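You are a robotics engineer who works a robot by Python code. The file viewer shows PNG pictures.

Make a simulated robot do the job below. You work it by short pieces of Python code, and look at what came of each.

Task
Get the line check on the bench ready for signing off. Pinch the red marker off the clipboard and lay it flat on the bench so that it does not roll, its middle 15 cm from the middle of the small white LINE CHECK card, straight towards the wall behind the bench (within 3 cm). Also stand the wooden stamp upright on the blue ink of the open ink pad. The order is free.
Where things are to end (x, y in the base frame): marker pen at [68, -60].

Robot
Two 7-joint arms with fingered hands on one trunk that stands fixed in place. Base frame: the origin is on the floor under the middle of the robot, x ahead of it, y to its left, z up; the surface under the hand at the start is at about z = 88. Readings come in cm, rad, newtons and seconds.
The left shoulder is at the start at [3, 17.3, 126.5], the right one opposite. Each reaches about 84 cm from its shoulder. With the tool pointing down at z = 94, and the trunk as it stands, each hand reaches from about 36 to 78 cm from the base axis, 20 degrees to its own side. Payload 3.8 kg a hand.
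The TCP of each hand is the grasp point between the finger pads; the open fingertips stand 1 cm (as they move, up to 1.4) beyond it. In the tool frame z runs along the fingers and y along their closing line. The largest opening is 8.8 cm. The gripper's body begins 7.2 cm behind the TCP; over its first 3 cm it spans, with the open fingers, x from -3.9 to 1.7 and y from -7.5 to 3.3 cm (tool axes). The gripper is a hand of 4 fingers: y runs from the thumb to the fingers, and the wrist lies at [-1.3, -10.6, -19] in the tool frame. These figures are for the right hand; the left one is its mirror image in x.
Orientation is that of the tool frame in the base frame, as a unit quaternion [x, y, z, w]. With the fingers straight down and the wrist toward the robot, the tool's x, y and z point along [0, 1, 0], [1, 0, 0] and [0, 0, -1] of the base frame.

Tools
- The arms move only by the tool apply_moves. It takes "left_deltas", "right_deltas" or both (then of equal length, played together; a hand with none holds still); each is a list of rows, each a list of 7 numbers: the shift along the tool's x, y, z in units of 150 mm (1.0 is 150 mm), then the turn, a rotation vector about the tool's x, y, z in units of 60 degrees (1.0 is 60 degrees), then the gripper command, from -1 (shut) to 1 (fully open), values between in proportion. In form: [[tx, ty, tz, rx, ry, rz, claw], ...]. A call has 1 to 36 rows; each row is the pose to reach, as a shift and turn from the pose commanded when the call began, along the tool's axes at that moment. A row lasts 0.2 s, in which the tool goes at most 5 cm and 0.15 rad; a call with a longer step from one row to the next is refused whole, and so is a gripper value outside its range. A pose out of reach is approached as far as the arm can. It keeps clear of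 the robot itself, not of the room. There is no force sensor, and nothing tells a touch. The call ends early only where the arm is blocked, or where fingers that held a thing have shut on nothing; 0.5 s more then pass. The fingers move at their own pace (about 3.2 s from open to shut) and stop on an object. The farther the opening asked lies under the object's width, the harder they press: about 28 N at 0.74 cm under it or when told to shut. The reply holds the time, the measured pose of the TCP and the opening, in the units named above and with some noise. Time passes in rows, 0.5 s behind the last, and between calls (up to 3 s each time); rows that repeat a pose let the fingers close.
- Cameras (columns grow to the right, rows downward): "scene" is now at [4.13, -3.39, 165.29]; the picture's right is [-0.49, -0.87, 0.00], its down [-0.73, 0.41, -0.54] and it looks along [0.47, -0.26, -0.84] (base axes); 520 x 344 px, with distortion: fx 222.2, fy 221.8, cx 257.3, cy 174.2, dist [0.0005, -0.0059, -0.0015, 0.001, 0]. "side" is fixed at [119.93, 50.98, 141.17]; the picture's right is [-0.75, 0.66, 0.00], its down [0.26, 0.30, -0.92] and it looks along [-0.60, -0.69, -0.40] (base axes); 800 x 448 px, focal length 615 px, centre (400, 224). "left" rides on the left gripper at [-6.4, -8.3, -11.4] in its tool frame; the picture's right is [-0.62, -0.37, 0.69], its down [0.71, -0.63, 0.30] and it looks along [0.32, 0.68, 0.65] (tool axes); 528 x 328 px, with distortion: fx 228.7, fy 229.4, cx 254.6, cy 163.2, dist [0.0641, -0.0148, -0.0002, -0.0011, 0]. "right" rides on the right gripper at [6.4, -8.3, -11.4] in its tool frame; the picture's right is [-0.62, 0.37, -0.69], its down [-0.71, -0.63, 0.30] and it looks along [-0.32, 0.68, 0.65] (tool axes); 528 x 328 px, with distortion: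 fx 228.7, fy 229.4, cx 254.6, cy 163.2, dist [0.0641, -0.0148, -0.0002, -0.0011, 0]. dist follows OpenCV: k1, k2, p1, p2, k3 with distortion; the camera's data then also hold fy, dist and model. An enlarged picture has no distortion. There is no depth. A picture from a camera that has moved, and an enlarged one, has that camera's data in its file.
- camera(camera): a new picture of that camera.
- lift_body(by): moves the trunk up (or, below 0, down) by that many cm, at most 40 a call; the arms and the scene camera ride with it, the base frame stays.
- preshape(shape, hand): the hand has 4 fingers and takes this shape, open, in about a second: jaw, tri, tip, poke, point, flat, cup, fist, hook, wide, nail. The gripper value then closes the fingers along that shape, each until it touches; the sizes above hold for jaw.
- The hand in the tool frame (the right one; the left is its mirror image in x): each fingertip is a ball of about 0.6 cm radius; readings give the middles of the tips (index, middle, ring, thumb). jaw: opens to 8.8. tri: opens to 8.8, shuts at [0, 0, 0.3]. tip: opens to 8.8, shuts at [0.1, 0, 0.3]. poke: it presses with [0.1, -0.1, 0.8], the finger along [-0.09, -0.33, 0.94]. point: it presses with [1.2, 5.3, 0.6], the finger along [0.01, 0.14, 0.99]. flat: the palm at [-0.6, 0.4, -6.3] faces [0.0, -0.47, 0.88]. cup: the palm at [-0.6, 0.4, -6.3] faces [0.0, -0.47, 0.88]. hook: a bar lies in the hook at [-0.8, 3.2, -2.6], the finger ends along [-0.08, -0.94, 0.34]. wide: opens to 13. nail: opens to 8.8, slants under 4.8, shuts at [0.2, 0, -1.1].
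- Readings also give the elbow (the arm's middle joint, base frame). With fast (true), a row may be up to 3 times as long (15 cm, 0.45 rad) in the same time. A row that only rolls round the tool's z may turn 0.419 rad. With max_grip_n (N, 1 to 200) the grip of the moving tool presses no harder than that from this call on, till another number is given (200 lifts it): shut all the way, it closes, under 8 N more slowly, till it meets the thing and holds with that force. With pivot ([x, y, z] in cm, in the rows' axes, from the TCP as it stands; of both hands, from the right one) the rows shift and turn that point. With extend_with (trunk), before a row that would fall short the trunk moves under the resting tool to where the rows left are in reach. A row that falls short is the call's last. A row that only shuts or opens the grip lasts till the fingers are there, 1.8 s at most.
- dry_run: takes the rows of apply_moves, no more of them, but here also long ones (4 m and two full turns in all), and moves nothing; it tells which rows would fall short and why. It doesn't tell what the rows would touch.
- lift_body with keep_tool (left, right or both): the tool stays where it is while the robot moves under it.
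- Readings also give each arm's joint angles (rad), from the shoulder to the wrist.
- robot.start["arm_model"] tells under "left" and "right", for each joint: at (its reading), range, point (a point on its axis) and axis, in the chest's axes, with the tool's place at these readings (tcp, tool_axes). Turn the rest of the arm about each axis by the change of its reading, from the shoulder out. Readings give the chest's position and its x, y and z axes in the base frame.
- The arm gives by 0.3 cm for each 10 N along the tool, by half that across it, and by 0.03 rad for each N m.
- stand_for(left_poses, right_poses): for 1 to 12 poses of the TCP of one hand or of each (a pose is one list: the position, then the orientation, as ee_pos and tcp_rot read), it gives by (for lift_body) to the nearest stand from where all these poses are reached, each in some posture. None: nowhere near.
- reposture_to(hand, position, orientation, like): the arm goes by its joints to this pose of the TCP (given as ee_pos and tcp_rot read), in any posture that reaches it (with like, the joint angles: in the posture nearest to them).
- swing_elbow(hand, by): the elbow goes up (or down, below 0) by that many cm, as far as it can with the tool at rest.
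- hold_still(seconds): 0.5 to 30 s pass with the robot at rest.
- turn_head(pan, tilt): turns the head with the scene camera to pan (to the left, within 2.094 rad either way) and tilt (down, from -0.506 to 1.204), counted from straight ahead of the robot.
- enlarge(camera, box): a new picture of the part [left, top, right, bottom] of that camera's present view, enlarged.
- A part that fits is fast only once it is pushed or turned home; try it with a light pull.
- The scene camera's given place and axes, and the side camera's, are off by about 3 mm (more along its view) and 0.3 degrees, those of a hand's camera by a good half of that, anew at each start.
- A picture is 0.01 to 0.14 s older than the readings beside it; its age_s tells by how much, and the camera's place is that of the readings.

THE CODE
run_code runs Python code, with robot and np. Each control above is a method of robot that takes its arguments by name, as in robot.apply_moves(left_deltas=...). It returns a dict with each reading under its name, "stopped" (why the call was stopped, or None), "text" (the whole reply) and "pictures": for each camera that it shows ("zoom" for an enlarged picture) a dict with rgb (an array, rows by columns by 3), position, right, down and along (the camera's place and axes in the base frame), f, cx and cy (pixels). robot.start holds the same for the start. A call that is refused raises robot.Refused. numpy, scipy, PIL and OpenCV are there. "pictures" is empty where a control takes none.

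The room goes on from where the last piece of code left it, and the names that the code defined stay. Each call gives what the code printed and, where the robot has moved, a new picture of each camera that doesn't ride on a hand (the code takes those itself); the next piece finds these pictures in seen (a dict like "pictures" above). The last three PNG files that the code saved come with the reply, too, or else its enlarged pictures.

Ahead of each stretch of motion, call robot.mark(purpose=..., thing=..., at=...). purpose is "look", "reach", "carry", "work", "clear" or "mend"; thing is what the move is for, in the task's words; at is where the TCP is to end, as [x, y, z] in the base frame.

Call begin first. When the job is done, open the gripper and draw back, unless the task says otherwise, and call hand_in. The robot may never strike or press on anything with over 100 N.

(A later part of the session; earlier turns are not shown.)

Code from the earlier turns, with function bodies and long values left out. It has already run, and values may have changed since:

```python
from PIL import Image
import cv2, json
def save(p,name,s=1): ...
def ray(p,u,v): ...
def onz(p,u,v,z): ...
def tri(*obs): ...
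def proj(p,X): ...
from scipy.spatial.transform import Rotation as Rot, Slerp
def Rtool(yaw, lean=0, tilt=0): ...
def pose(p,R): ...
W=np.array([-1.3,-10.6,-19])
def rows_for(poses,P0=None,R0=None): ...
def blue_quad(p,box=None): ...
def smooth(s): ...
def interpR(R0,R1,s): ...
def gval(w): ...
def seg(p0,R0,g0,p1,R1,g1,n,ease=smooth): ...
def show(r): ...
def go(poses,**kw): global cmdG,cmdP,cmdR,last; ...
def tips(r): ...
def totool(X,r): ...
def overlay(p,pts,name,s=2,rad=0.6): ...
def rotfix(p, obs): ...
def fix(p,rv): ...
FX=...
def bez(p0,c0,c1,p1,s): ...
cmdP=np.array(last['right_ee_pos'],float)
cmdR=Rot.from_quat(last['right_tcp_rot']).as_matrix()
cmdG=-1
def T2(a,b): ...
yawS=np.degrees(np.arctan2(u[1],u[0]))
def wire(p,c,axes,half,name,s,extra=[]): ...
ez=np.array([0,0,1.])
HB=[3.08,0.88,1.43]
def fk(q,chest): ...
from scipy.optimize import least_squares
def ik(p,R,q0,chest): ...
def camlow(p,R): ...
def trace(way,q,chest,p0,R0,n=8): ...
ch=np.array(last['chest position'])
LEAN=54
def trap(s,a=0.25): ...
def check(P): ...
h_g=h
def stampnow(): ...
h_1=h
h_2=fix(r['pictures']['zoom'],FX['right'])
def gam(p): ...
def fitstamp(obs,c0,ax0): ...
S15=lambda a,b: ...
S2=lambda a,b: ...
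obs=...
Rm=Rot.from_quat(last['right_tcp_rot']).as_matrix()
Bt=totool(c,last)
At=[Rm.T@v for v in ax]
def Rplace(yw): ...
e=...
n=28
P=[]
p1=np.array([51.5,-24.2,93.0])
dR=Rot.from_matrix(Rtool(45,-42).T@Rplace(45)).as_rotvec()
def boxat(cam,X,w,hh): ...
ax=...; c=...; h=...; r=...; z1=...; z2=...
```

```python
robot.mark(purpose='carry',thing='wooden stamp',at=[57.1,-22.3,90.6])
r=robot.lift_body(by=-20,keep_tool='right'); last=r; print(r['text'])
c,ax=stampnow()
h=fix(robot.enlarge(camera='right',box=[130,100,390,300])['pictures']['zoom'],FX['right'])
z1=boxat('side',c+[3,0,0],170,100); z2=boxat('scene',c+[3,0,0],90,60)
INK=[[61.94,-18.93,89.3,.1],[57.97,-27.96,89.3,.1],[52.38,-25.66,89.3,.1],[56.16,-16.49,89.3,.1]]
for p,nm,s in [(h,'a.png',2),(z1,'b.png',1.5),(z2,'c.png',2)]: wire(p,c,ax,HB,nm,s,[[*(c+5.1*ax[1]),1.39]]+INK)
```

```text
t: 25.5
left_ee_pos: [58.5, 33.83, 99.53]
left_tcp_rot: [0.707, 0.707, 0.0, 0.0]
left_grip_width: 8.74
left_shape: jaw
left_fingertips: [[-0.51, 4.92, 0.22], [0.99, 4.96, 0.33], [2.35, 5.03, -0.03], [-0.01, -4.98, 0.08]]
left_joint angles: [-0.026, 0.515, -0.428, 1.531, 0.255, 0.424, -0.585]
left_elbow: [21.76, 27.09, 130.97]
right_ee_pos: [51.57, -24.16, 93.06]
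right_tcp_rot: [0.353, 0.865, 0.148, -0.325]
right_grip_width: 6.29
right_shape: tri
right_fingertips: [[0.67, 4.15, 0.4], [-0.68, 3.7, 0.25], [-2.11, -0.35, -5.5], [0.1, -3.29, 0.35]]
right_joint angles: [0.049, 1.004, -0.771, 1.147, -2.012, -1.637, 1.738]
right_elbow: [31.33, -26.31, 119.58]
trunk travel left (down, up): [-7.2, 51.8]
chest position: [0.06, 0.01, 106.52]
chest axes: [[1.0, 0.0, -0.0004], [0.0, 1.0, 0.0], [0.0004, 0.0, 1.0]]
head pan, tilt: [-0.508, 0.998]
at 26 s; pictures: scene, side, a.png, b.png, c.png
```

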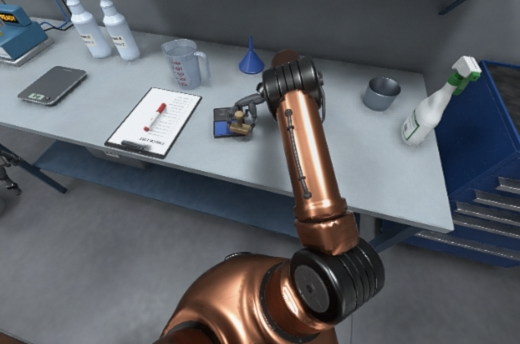

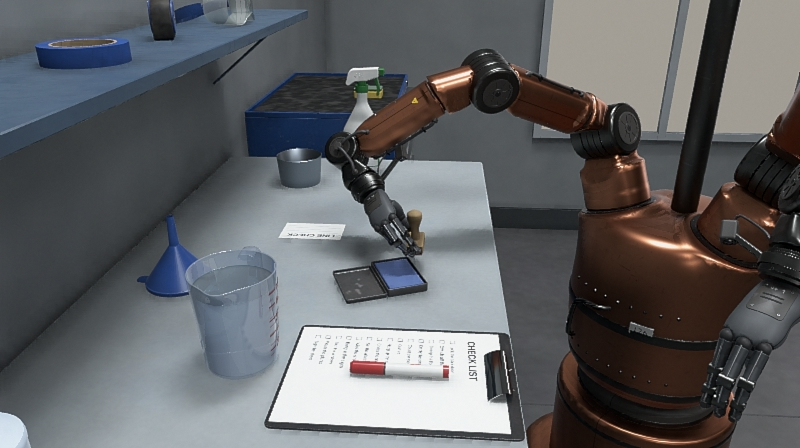

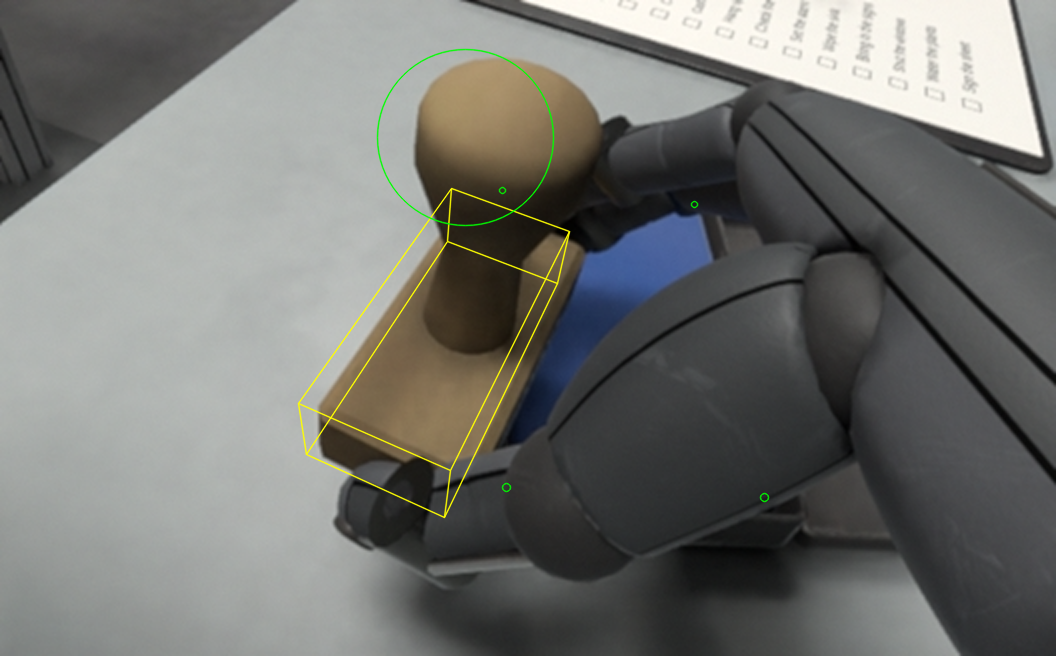

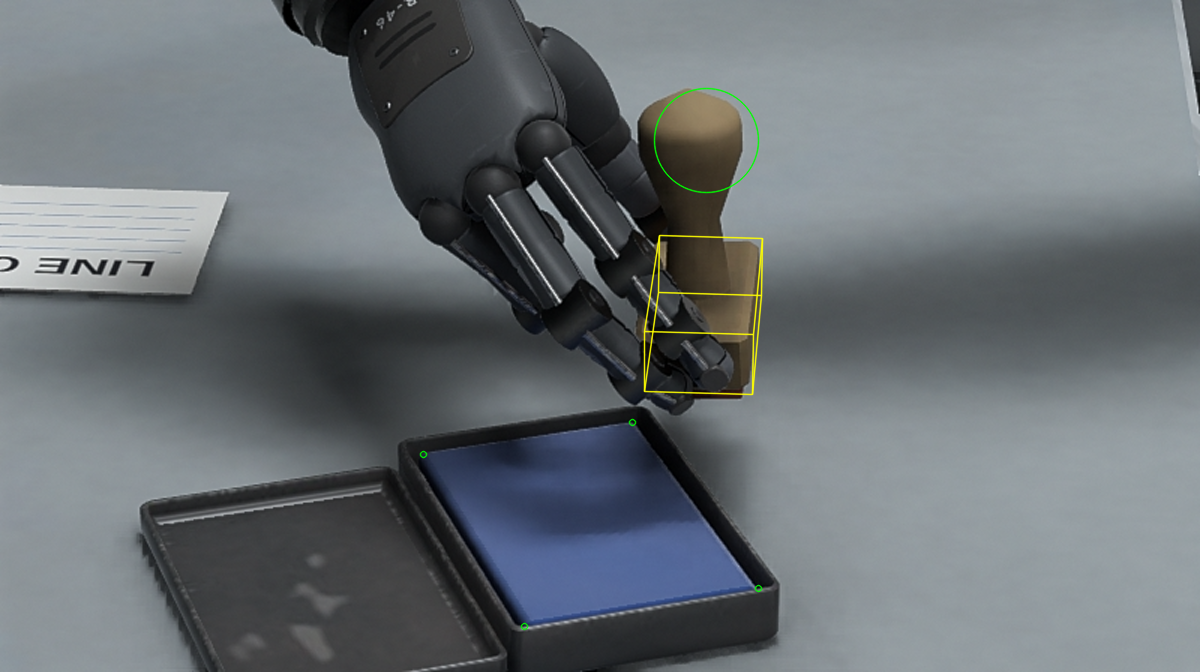

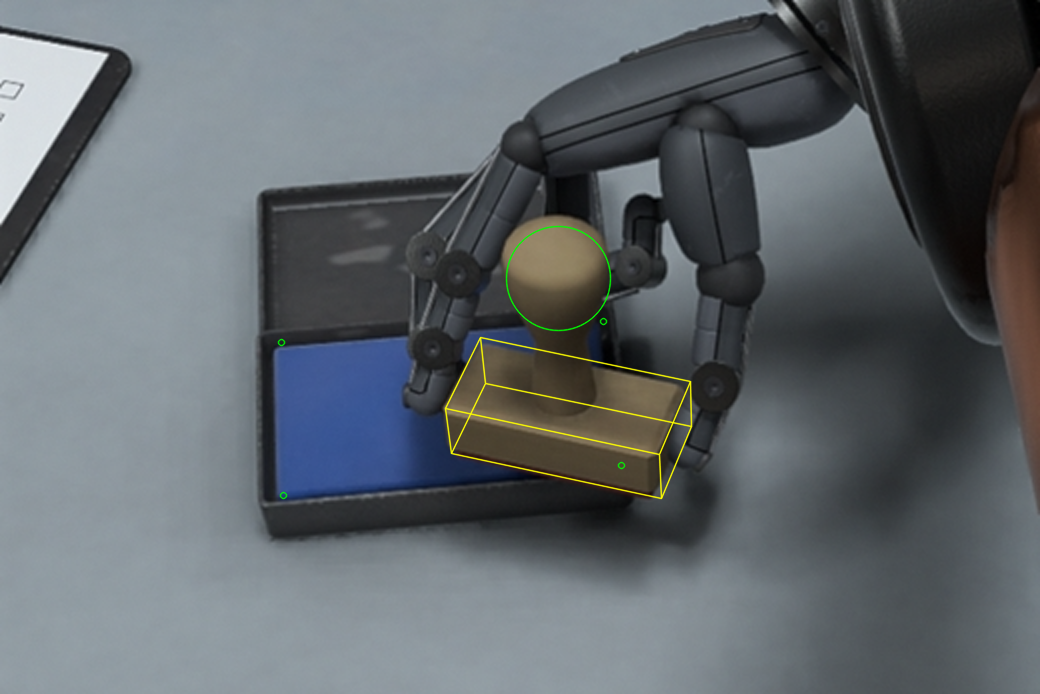

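```python
c,ax=stampnow(); c=c+0.15*ax[2]+0.12*ax[0]
Q=Rot.from_rotvec(np.radians(3.0)*ax[0]).as_matrix(); ax=[Q@v for v in ax]; print(ax[1])
wire(z1,c,ax,HB,'d.png',1.5,[[*(c+5.1*ax[1]),1.39]])
Rm=Rot.from_quat(last['right_tcp_rot']).as_matrix(); Bt=totool(c,last); At=[Rm.T@v for v in ax]
print(robot.dry_run(right_deltas=[[0,0,0,0,0,0,-1]])['text'], tips(last), cmdP+np.array(last['right_fingertips'])@cmdR.T)
Rp=Rplace(46); pp=np.array([57.05,-22.2,90.38])-Rp@Bt
print(np.linalg.norm(pp+Rp@W-np.array([3.0,-17.35,106.5])))
n=11; P=[]
for i in range(1,n+1):
    s=smooth(i/n)
    P.append((bez(cmdP,cmdP+[3,1,0],pp+[0,0,2.2],pp,s),interpR(cmdR,Rp,min(1,s*1.3)),-1))
if check(P):
    robot.mark(purpose='carry',thing='wooden stamp',at=[float(v) for v in pp])
    r=go(P)
    c,ax=stampnow()
    h=fix(robot.enlarge(camera='right',box=[130,100,390,300])['pictures']['zoom'],FX['right'])
    z1=boxat('side',c+[0,0,2],135,76); z2=boxat('scene',c,87,58)
    print(c,ax)
    for p,nm,s in [(h,'a.png',2),(z1,'b.png',1.5),(z2,'c.png',2)]: Image.fromarray(cv2.resize(gam(p),None,fx=s,fy=s,interpolation=cv2.INTER_CUBIC)).save(nm)
```

```text
[ 0.04 -0.04  1.  ]
every row is in reach
right fingertips at the last pose, as now bent (base frame): [[53.9, -20.8, 93.3], [54.4, -21.8, 92.5], [54.9, -28.3, 95.8], [49.0, -26.4, 92.8]] [[ 53.96 -20.69  93.32]
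 [ 54.44 -21.77  92.52]
 [ 54.98 -28.16  95.74]
 [ 49.03 -26.27  92.78]] [[ 53.88 -20.72  93.26]
 [ 54.36 -21.8   92.46]
 [ 54.92 -28.2   95.68]
 [ 48.97 -26.31  92.72]]
59.98584716393749
max step 0.9833975242485499 max turn 0.00975699939298798 cam low 102.25942761625788
every row is in reach
right fingertips at the last pose, as now bent (base frame): [[59.3, -19.1, 90.7], [59.8, -20.2, 89.9], [60.4, -26.5, 93.4], [54.6, -24.8, 90.2]]
stopped None
t 28.0
right_ee_pos [56.88, -22.63, 90.69]
right_tcp_rot [0.347, 0.877, 0.137, -0.304]
right_grip_width 6.3
right_fingertips [[0.67, 4.15, 0.4], [-0.63, 3.74, 0.3], [-2.11, -0.35, -5.5], [0.03, -3.34, 0.25]]
right_joint angles [0.12, 1.19, -0.728, 0.782, -1.957, -1.635, 1.881]
right_elbow [33.31, -26.29, 113.68]
chest position [0.02, 0.02, 106.54]
err [-0.09 -0.06  0.28] [ 0.13 -0.06 -0.  ]
[ 56.96 -22.26  90.66] [array([0.69, 0.72, 0.  ]), array([-0., -0.,  1.]), array([ 0.72, -0.69, -0.  ])]
at 28 s; pictures: scene, side, a.png, b.png, c.png
```

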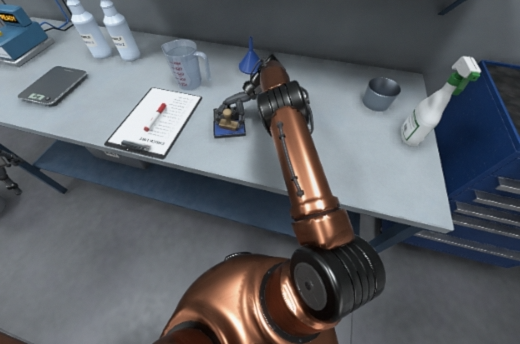

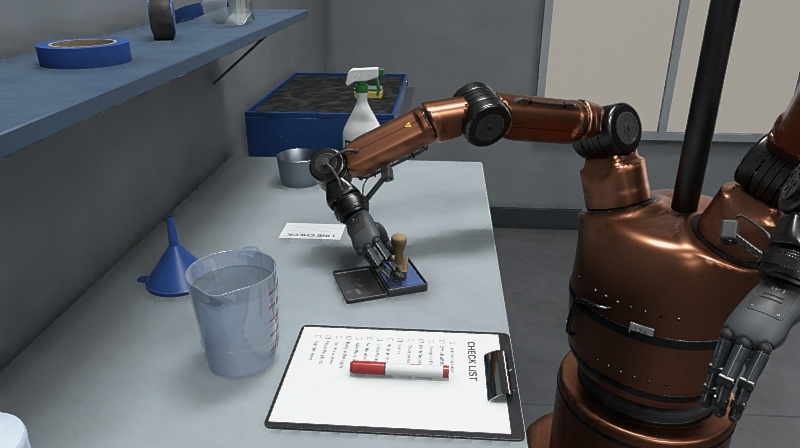

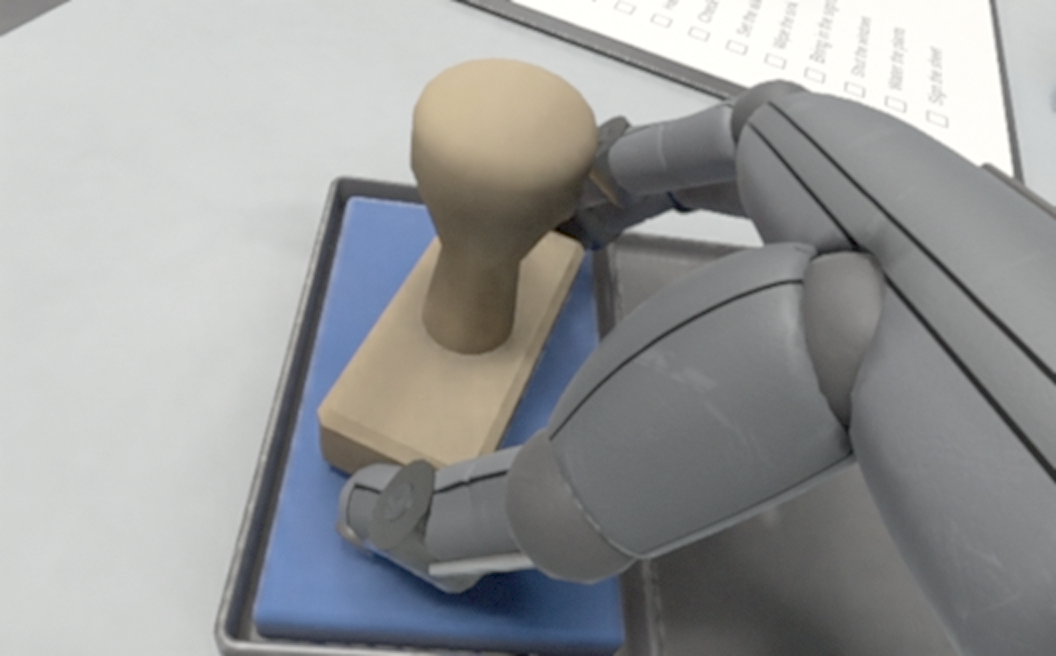

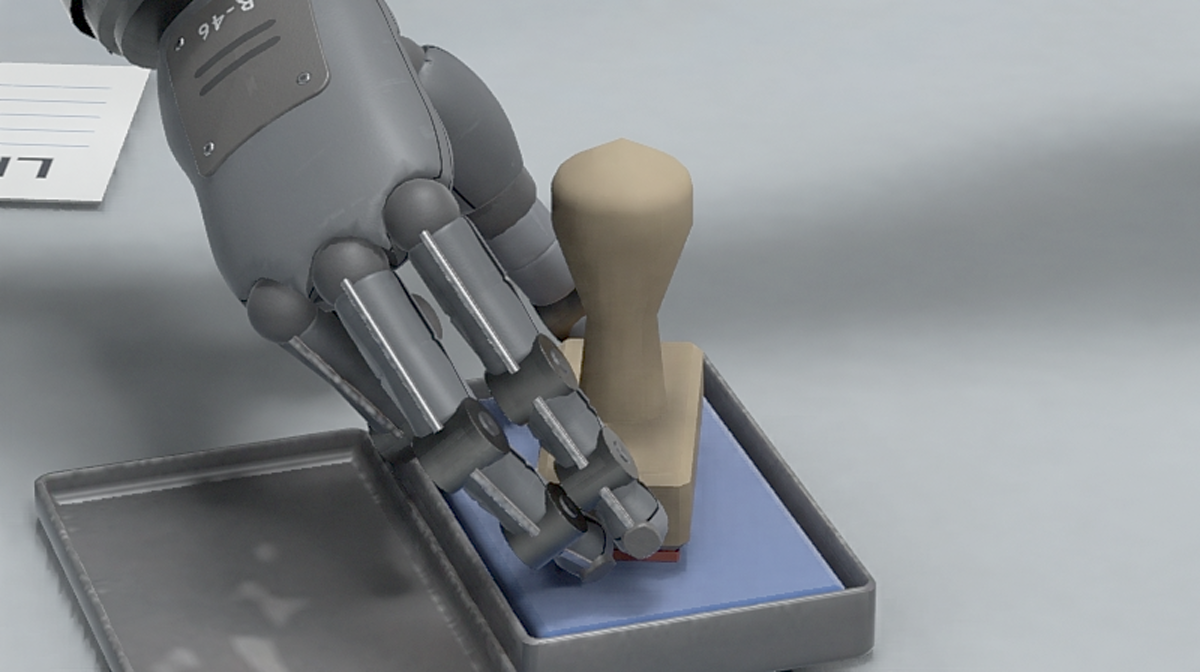

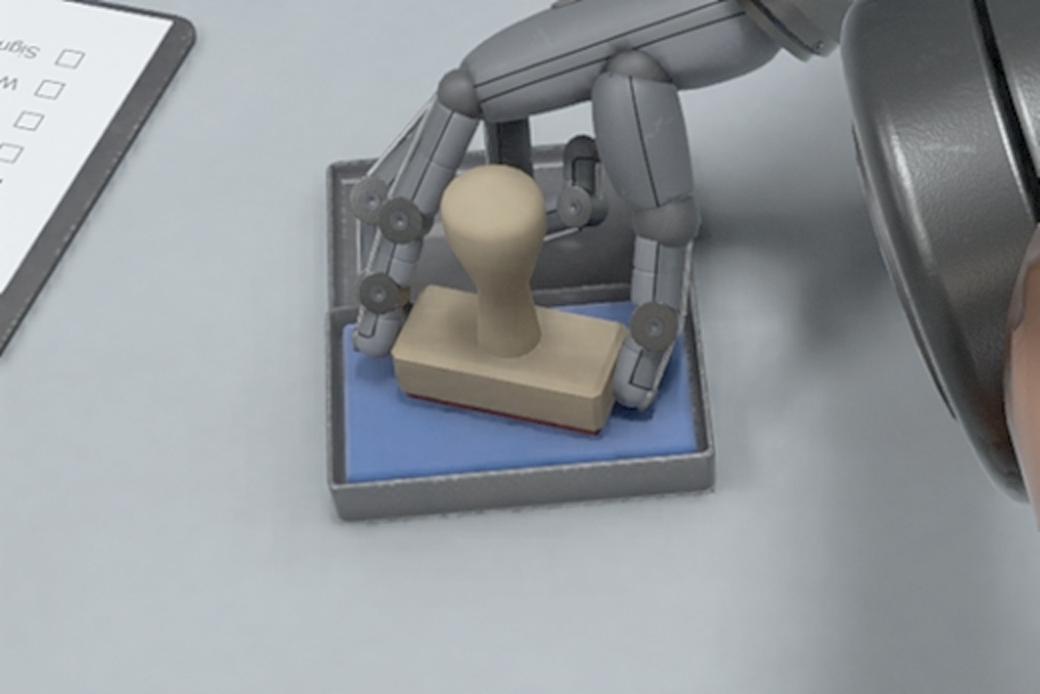

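```python
print('top',tri((z1,*S15(622,139)),(z2,*S2(493,182))))
print('rubber corner',tri((z1,*S15(680,561)),(z2,*S2(405,396))))
print('ink corner',tri((z1,*S15(846,590)),(h,*S2(348,198))),'rim',tri((z1,*S15(872,581)),(h,*S2(336,178)),(z2,*S2(333,485))))
m1=boxat('scene',[75,-1.3,89.2],87,58); m2=boxat('side',[75,-1.3,89.2],134,75)
save(m1,'a.png',2); save(m2,'b.png',1.5)
m3=fix(robot.camera(camera='right')['pictures']['right'],FX['right']); print(proj(m3,[75,-1.3,89.2]))
m3=boxat('right',[75,-1.3,89.2],160,100); save(m3,'c.png',2)
```

```text
top (array([ 56.9 , -22.22,  97.07]), [0.11, 0.11])
rubber corner (array([ 58.16, -19.08,  89.5 ]), [0.07, 0.07])
ink corner (array([ 56.17, -16.57,  89.22]), [0.04, 0.04]) rim (array([ 55.98, -15.97,  89.5 ]), [0.11, 0.09, 0.12])
[302.07  73.49]
at 28 s; pictures: a.png, b.png, c.png
```

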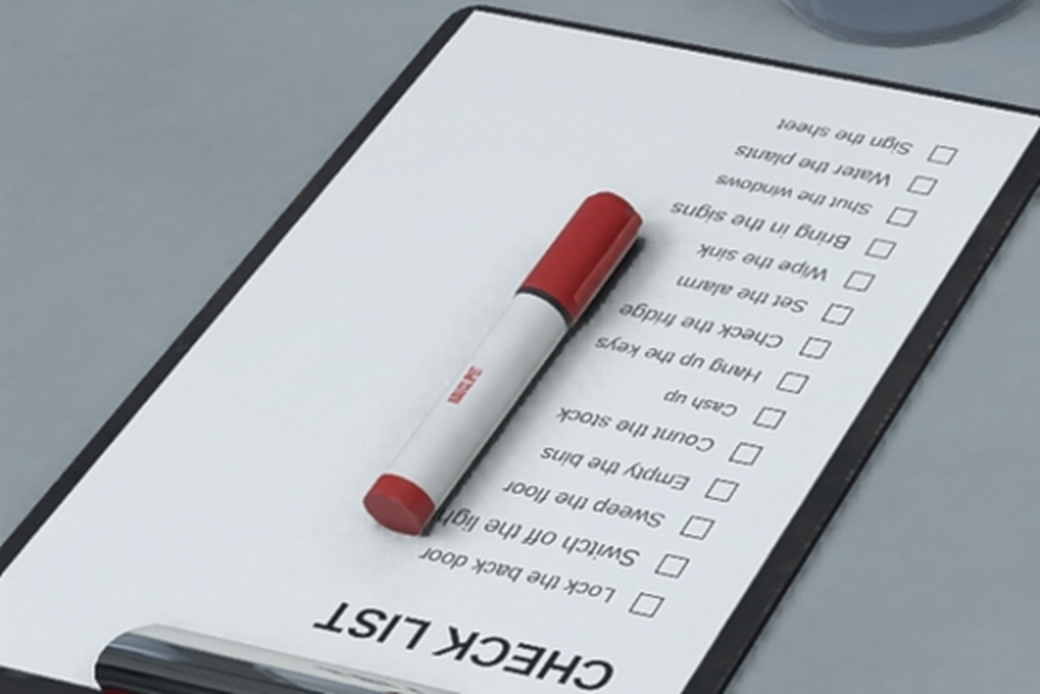

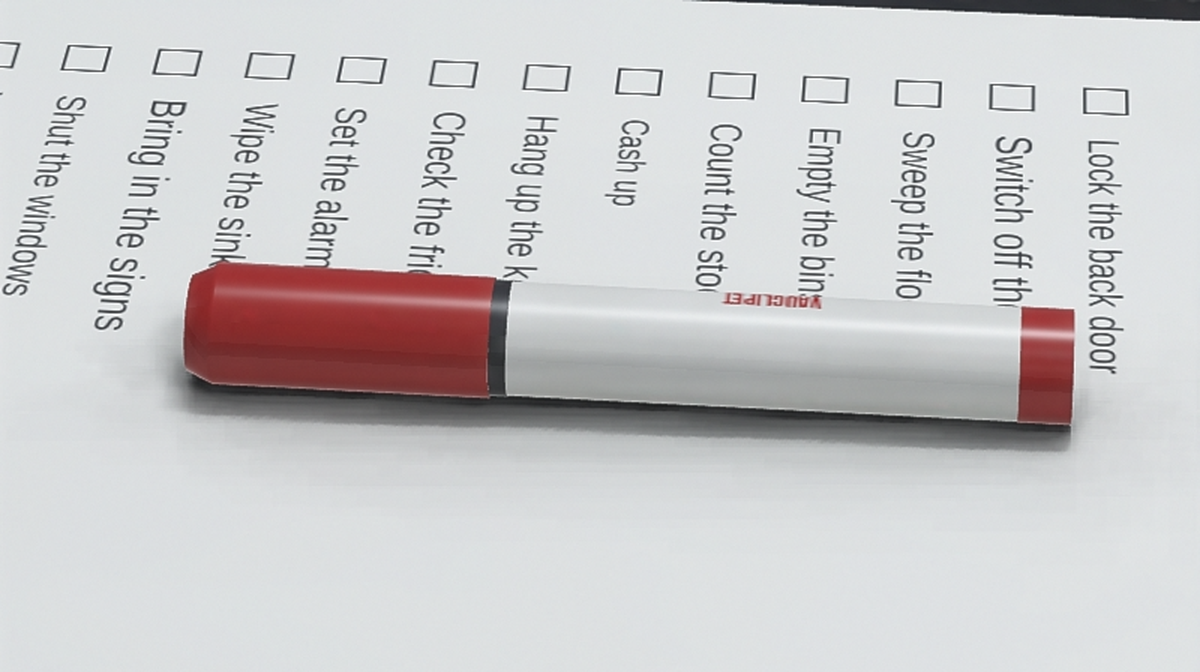

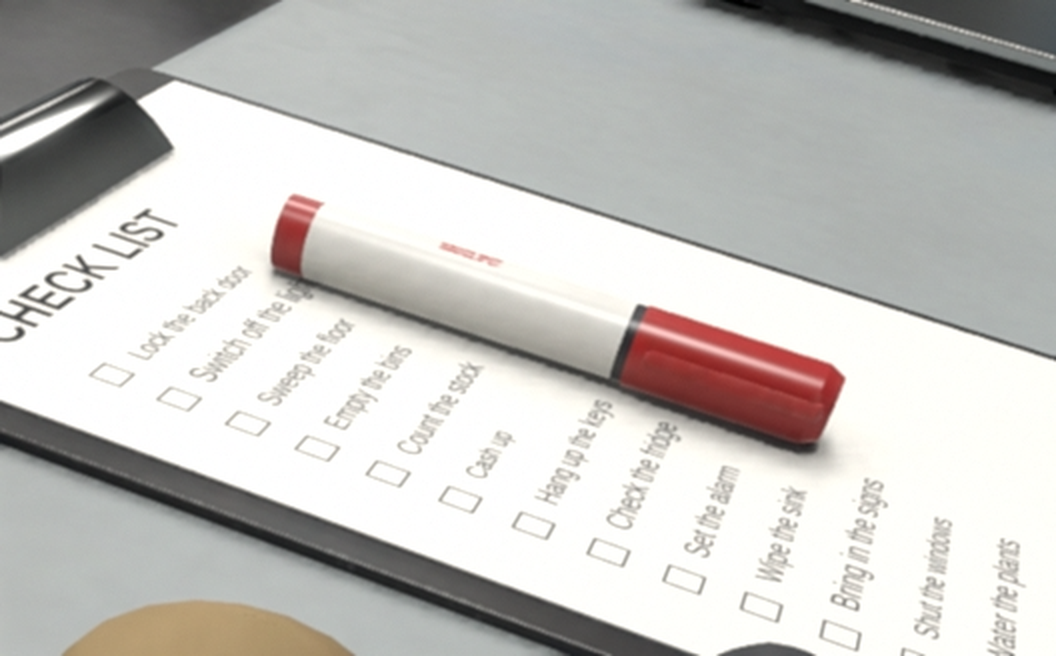

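```python
p0=cmdP+[0,0,0.22]; Rq=cmdR.copy(); pu=p0+[0.8,0.2,9.0]
robot.mark(purpose='clear',thing='wooden stamp',at=[float(v) for v in pu])
P=[(p0,Rq,gval(6.4)),(p0,Rq,gval(7.6))]
n=7
for i in range(1,n+1):
    s=smooth(i/n)
    P.append((bez(p0,p0+[0,0,3],p0+[0,0,6.5],pu,s),interpR(Rq,Rtool(45.5,-22),s*s),gval(min(8.8,7.6+0.3*(i-1)))))
if check(P):
    r=go(P)
    z1=boxat('side',[57,-22,93],200,112); z2=boxat('scene',[57,-22,91],105,70)
    save(z1,'a.png',1.5); save(z2,'b.png',2)
```

```text
max step 1.996124190539328 max turn 0.08141180047136298 cam low 102.47942761625788
every row is in reach
right fingertips at the last pose, as now bent (base frame): [[60.1, -18.9, 99.6], [60.7, -20.1, 99.2], [60.4, -25.5, 104.0], [55.4, -24.7, 99.4]]
stopped None
t 30.8
right_ee_pos [57.83, -22.42, 99.74]
right_tcp_rot [0.371, 0.909, 0.069, -0.177]
right_grip_width 8.79
right_fingertips [[0.68, 4.97, 0.15], [-0.67, 4.99, 0.3], [-2.09, -0.6, -4.56], [0.0, -4.99, 0.11]]
right_joint angles [-0.138, 0.927, -0.866, 1.038, -2.065, -1.459, 1.794]
right_elbow [30.23, -22.11, 123.46]
chest position [0.06, 0.01, 106.54]
err [ 0.06 -0.05  0.11] [-0.31  0.16  0.16]
at 31 s; pictures: scene, side, a.png, b.png
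```

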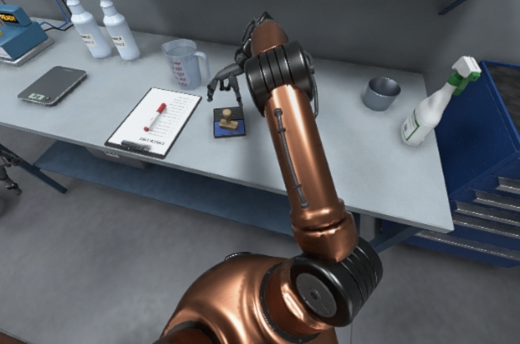

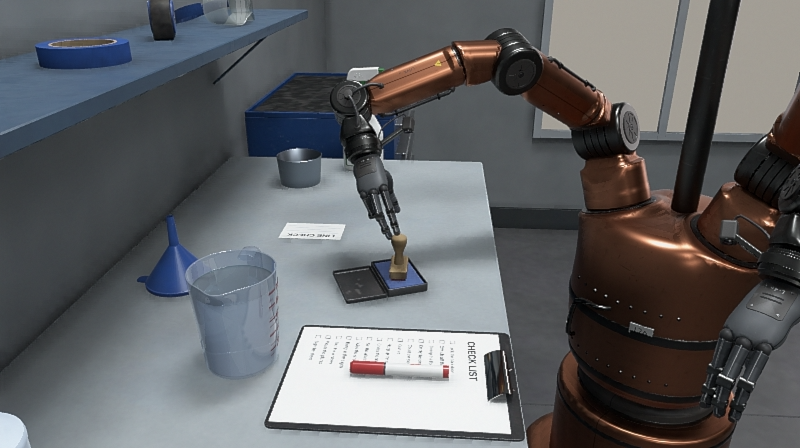

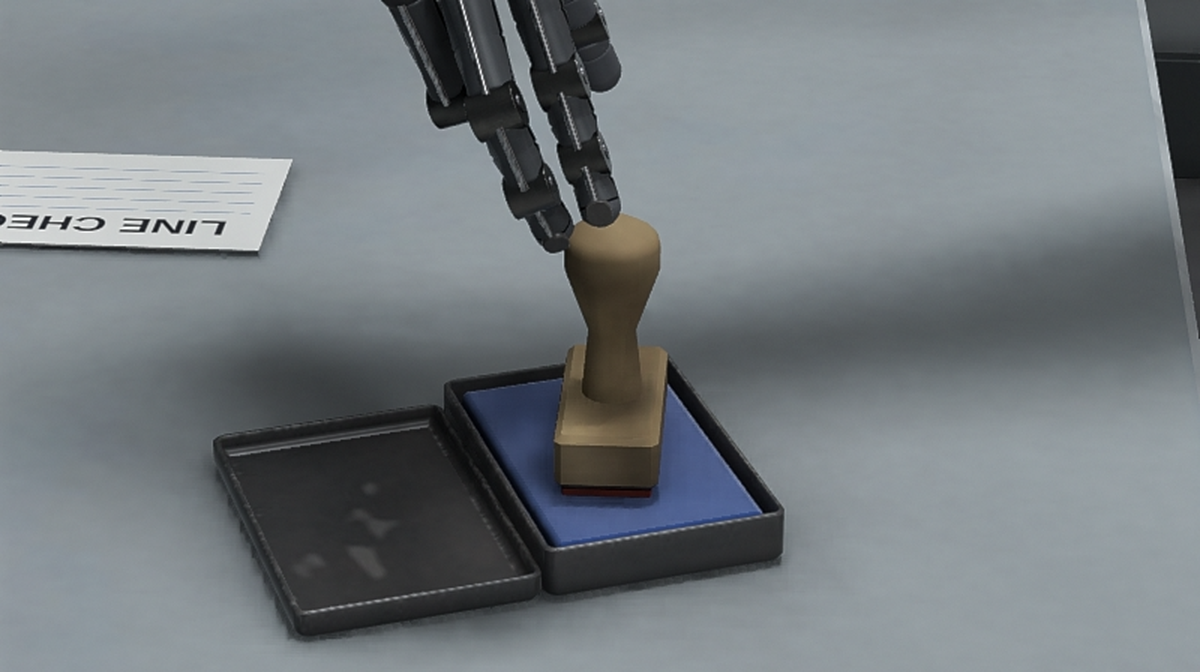

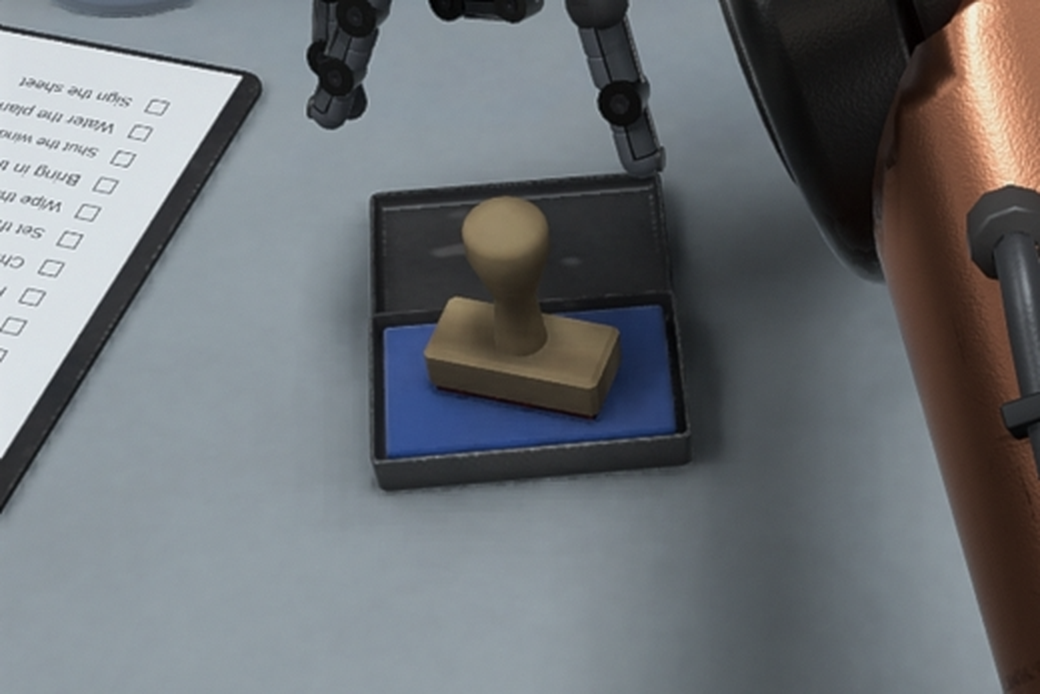

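```python
print('stamp top',tri((z1,*S15(612,212)),(z2,*S2(506,211))))
tail=tri((m1,*S2(394,510)),(m2,*S15(1073,367)),(m3,*S2(286,231)))
ring=tri((m1,*S2(545,305)),(m2,*S15(499,338)),(m3,*S2(629,343)))
print(tail,ring)
for a_,b_,c_ in [((647,605),(1106,101),(111,375)),((672,566),(1012,97),(178,399)),((769,418),(639,81),(460,499)),((838,314),(361,70),(685,580)),((922,185),(86,58),None)]:
    o=[(m1,*S2(*a_)),(m2,*S15(*b_))]+([(m3,*S2(*c_))] if c_ else []); print('paper',tri(*o))
e1=onz(m2,*S15(184,322),89.25); e2=onz(m2,*S15(1073,367),89.25); print(e1,e2,np.linalg.norm(e1-e2),'dia',115/1.5*((e2-m2['position'])@m2['along'])/m2['f'])
print('yaw',np.degrees(np.arctan2(*(e2-e1)[[1,0]]))-90, np.degrees(np.arctan2(*(tail[0]-ring[0])[[1,0]]))-90)
SH3=np.array([3.03,-17.33,106.55]); goal=np.array([67.92,-60.05,88.9])
for lean,tilt in [(36,6),(38,6),(40,4),(40,6),(42,4)]:
    best=min([(np.linalg.norm(goal+Rtool(yw,lean,tilt)@(W-[0.1,0,0.3])-SH3),yw) for yw in range(-20,40)])
    R=Rtool(best[1],lean,tilt); R0=Rtool(45.5,lean,2); pm=np.array([75,-1.3,89.3])
    t=robot.dry_run(right_deltas=rows_for([(pm+[0,0,5],R0,0),(pm,R0,0),(pm+[0,0,8],R0,0),(goal+[0,0,8]-R@[.1,0,.3],R,0),(goal-R@[.1,0,.3],R,0)]))['text'].split('\n')[0]
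    print(lean,tilt,np.round(best,2),round(camlow(goal,R),1),t)
```

```text
stamp top (array([ 56.95, -22.17,  97.  ]), [0.1, 0.1])
(array([70.23,  3.45, 89.13]), [0.06, 0.06, 0.08]) (array([76.42, -2.75, 89.21]), [0.04, 0.05, 0.07])
paper (array([64.01, -1.87, 88.32]), [0.12, 0.09, 0.07])
paper (array([65.12, -2.96, 88.33]), [0.13, 0.1, 0.07])
paper (array([69.56, -7.35, 88.34]), [0.16, 0.11, 0.12])
paper (array([ 72.87, -10.68,  88.34]), [0.16, 0.1, 0.16])
paper (array([ 76.22, -14.4 ,  88.68]), [0.5, 0.5])
[79.78 -6.2  89.25] [70.27  3.52 89.25] 13.597339777568491 dia 1.741746209977496
yaw 44.38607474235212 44.90803678411925
36 6 [61.78  6.  ] 92.3 every row is in reach
38 6 [61.46  8.  ] 91.8 every row is in reach
40 4 [61.48 11.  ] 91.6 every row is in reach
40 6 [61.13 10.  ] 91.3 every row is in reach
42 4 [61.14 12.  ] 91.2 every row is in reach
at 31 s; pictures: scene, side
```

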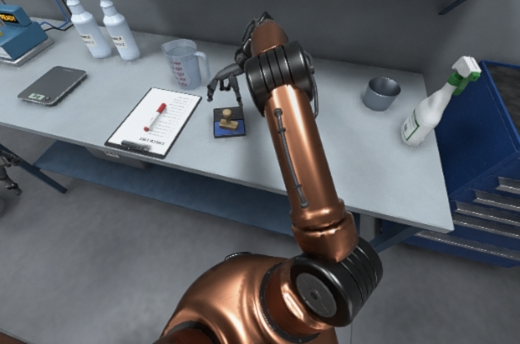

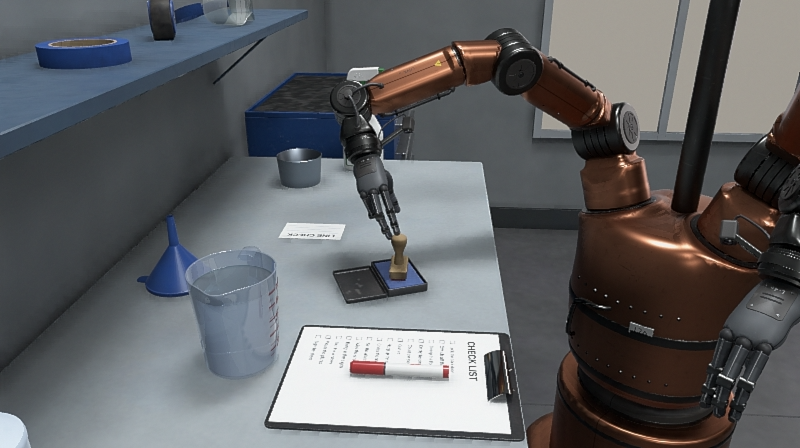

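```python
Mc=np.array([75.0,-1.33,89.2]); YM=44.8; ML=39
Rk=Rtool(YM,ML,2); GT=np.array([0.1,0,0.3]); pk=Mc-Rk@GT
p1=pk+[0,0,2.0]; n=15; P=[]
for i in range(1,n+1):
    s=trap(i/n,0.33); sr=trap(min(1,i/13),0.25)
    P.append((bez(cmdP,cmdP+[7,9,0.5],p1+[-1,-1,6],p1,s),interpR(cmdR,Rk,sr),1+(gval(3.4)-1)*min(1,i/12)))
if check(P):
    robot.mark(purpose='reach',thing='red marker',at=[float(v) for v in pk])
    r=robot.preshape(shape='tip',hand='right'); show(r)
    r=go(P)
    md=np.array([-np.sin(np.radians(YM)),np.cos(np.radians(YM)),0]); mu=np.array([md[1],-md[0],0])
    h=fix(robot.enlarge(camera='right',box=[130,130,370,290])['pictures']['zoom'],FX['right'])
    z1=boxat('side',Mc+[0,0,3],200,112); z2=boxat('scene',Mc+[0,0,1],87,58)
    T=list(tips(last))+[[*(Mc+k*md),.87] for k in (-6,0,6)]
    overlay(h,T,'a.png'); overlay(z1,T,'b.png',1.5); overlay(z2,T,'c.png')
    print([(t-Mc)@np.c_[md,mu,ez] for t in tips(last)])
```

```text
max step 3.529992414652422 max turn 0.10927633443766481 cam low 94.76267578390949
every row is in reach
right fingertips at the last pose, as now bent (base frame): [[78.2, 2.5, 91.1], [79.0, 1.7, 91.9], [73.5, -0.9, 96.4], [71.5, -4.9, 91.3]]
stopped None
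t 31.7
right_ee_pos [57.83, -22.4, 99.72]
right_tcp_rot [0.371, 0.909, 0.069, -0.178]
right_grip_width 8.78
right_fingertips [[0.01, 4.92, 0.14], [-0.71, -0.29, -3.46], [-2.09, -0.6, -4.56], [0.0, -4.99, 0.11]]
right_joint angles [-0.136, 0.929, -0.866, 1.037, -2.065, -1.461, 1.794]
right_elbow [30.47, -22.51, 123.4]
chest position [0.06, 0.01, 106.54]
stopped None
t 35.1
right_ee_pos [75.01, -1.24, 91.38]
right_tcp_rot [0.367, 0.869, -0.113, 0.311]
right_grip_width 3.4
right_fingertips [[0.0, 2.22, 0.27], [-0.65, -0.29, -3.91], [-2.09, -0.6, -4.56], [-0.03, -2.39, 0.29]]
right_joint angles [-0.639, 1.426, -1.026, 0.927, -2.004, -0.309, 1.768]
right_elbow [30.67, -2.64, 114.94]
chest position [0.06, 0.02, 106.54]
err [ 0.1   0.02 -0.12] [0.15 0.39 0.06]
[array([-0.11,  2.3 ,  2.04]), array([ 1.99, -0.33,  5.63]), array([ 1.27, -0.69,  7.03]), array([-0.15, -2.31,  1.9 ])]
at 35 s; pictures: scene, side, a.png, b.png, c.png
```

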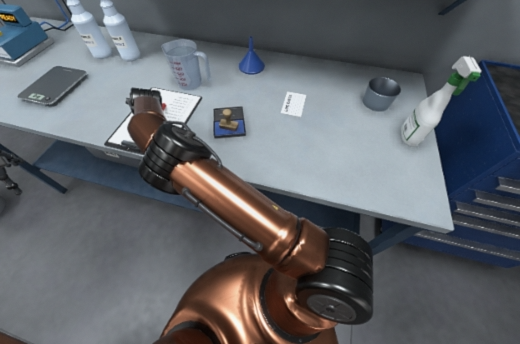

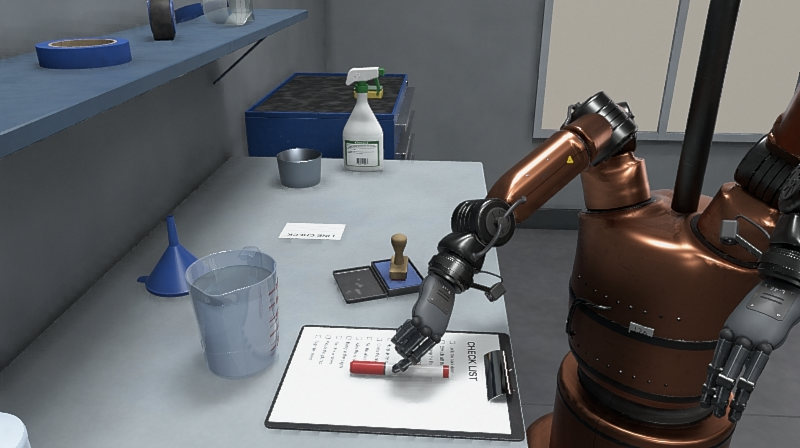

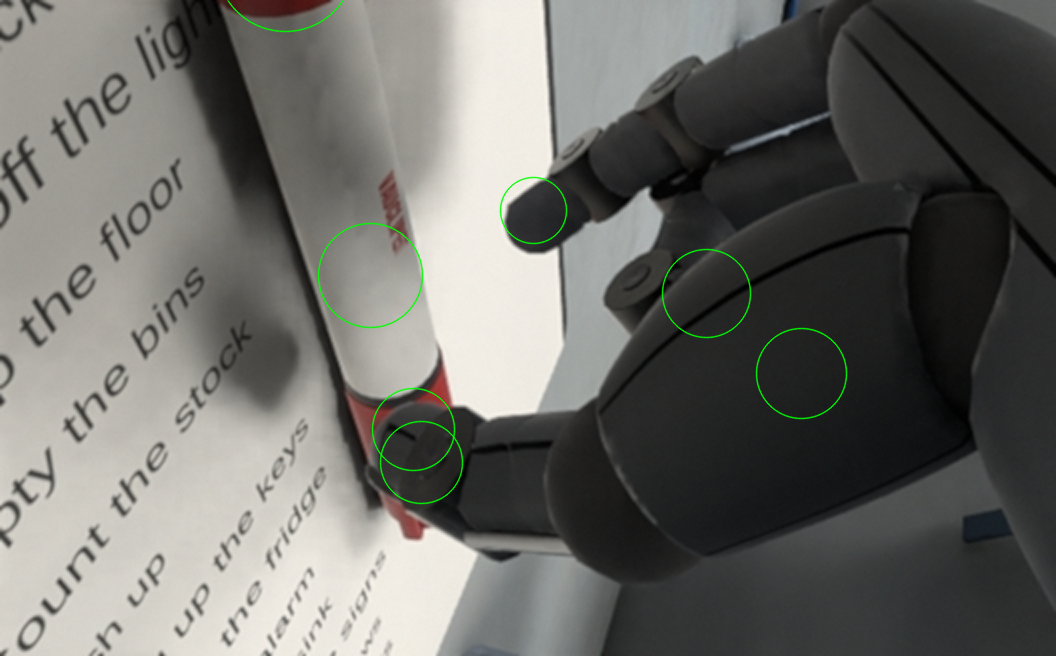

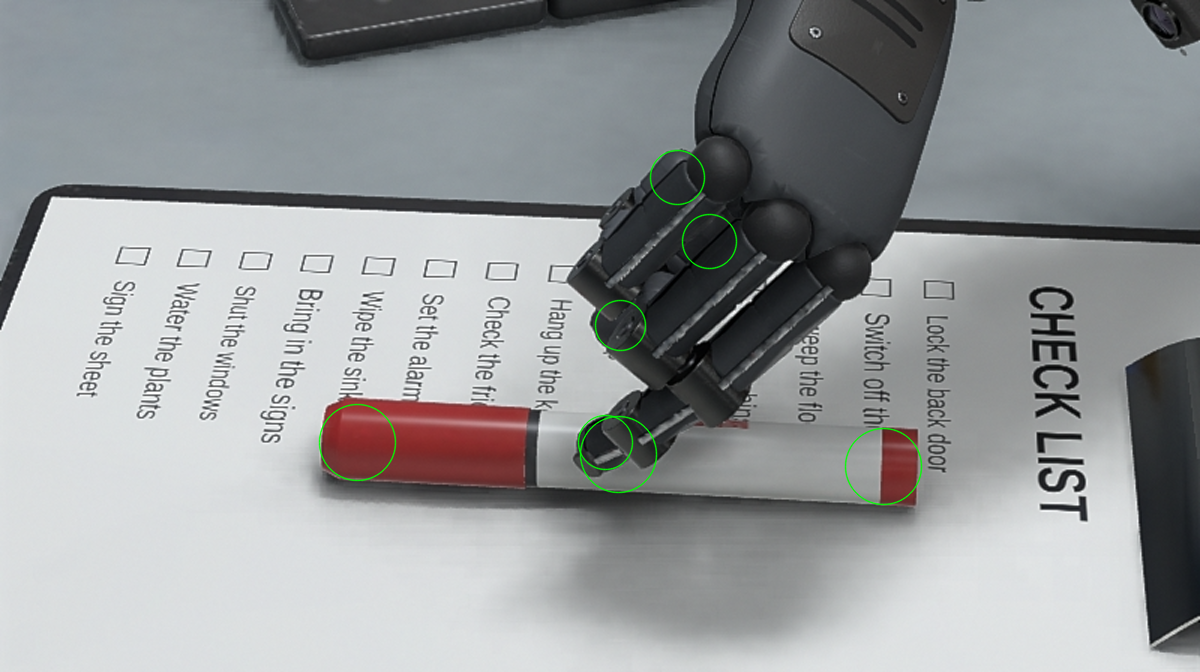

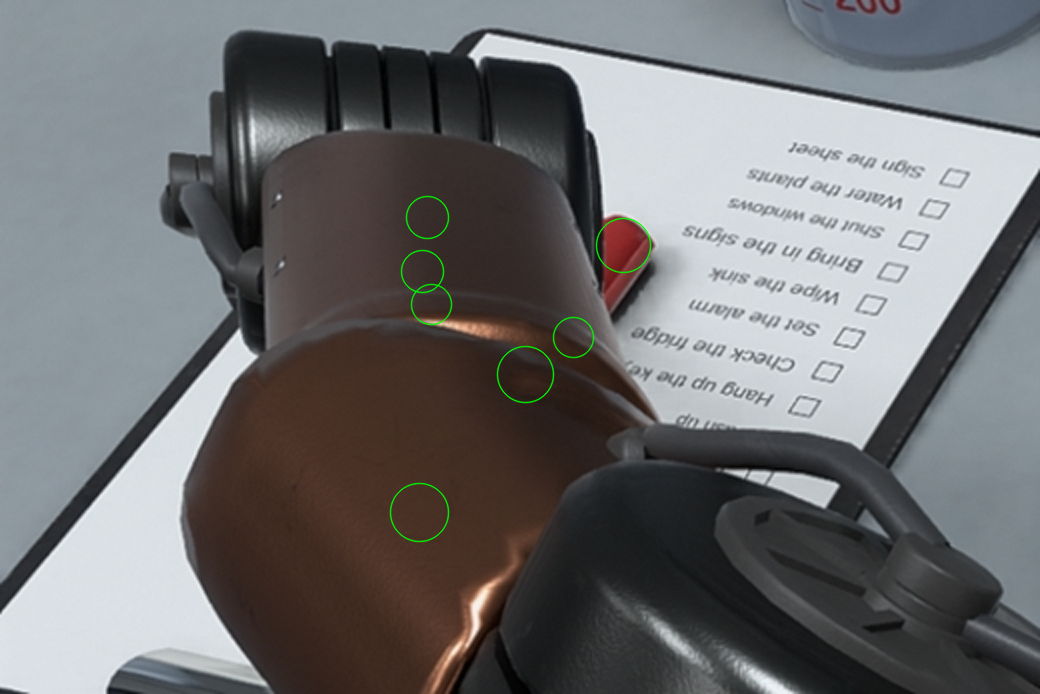

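```python
pk2=cmdP+[0,0,-2.1]
robot.mark(purpose='reach',thing='red marker',at=[float(v) for v in pk2])
P=seg(cmdP,Rk,cmdG,pk2,Rk,gval(2.8),4)+[(pk2,Rk,-1)]
r=go(P,max_grip_n=3.5)
h=fix(robot.enlarge(camera='right',box=[130,130,370,290])['pictures']['zoom'],FX['right'])
z1=boxat('side',Mc+[0,0,2],180,101)
T=list(tips(last)[[0,3]])+[[*(Mc+k*md),.87] for k in (-6,0,6)]
overlay(h,T,'a.png'); overlay(z1,T,'b.png',1.5)
print([(t-Mc)@np.c_[md,mu,ez] for t in tips(last)])
```

```text
stopped None
t 37.5
right_ee_pos [75.1, -1.3, 89.44]
right_tcp_rot [0.367, 0.869, -0.113, 0.311]
right_grip_width 1.37
right_fingertips [[0.05, 1.21, 0.23], [-0.76, -0.37, -4.3], [-2.1, -0.54, -4.88], [-0.04, -1.41, 0.16]]
right_joint angles [-0.62, 1.447, -0.99, 0.927, -1.979, -0.269, 1.728]
right_elbow [31.0, -2.86, 114.01]
chest position [0.06, 0.02, 106.54]
err [ 0.19 -0.04  0.04] [0.15 0.39 0.06]
[array([-0.15,  1.31,  0.07]), array([ 2.04, -0.4 ,  4.06]), array([ 1.36, -0.61,  5.34]), array([-0.18, -1.31,  0.1 ])]
at 37 s; pictures: scene, side, a.png, b.png
```

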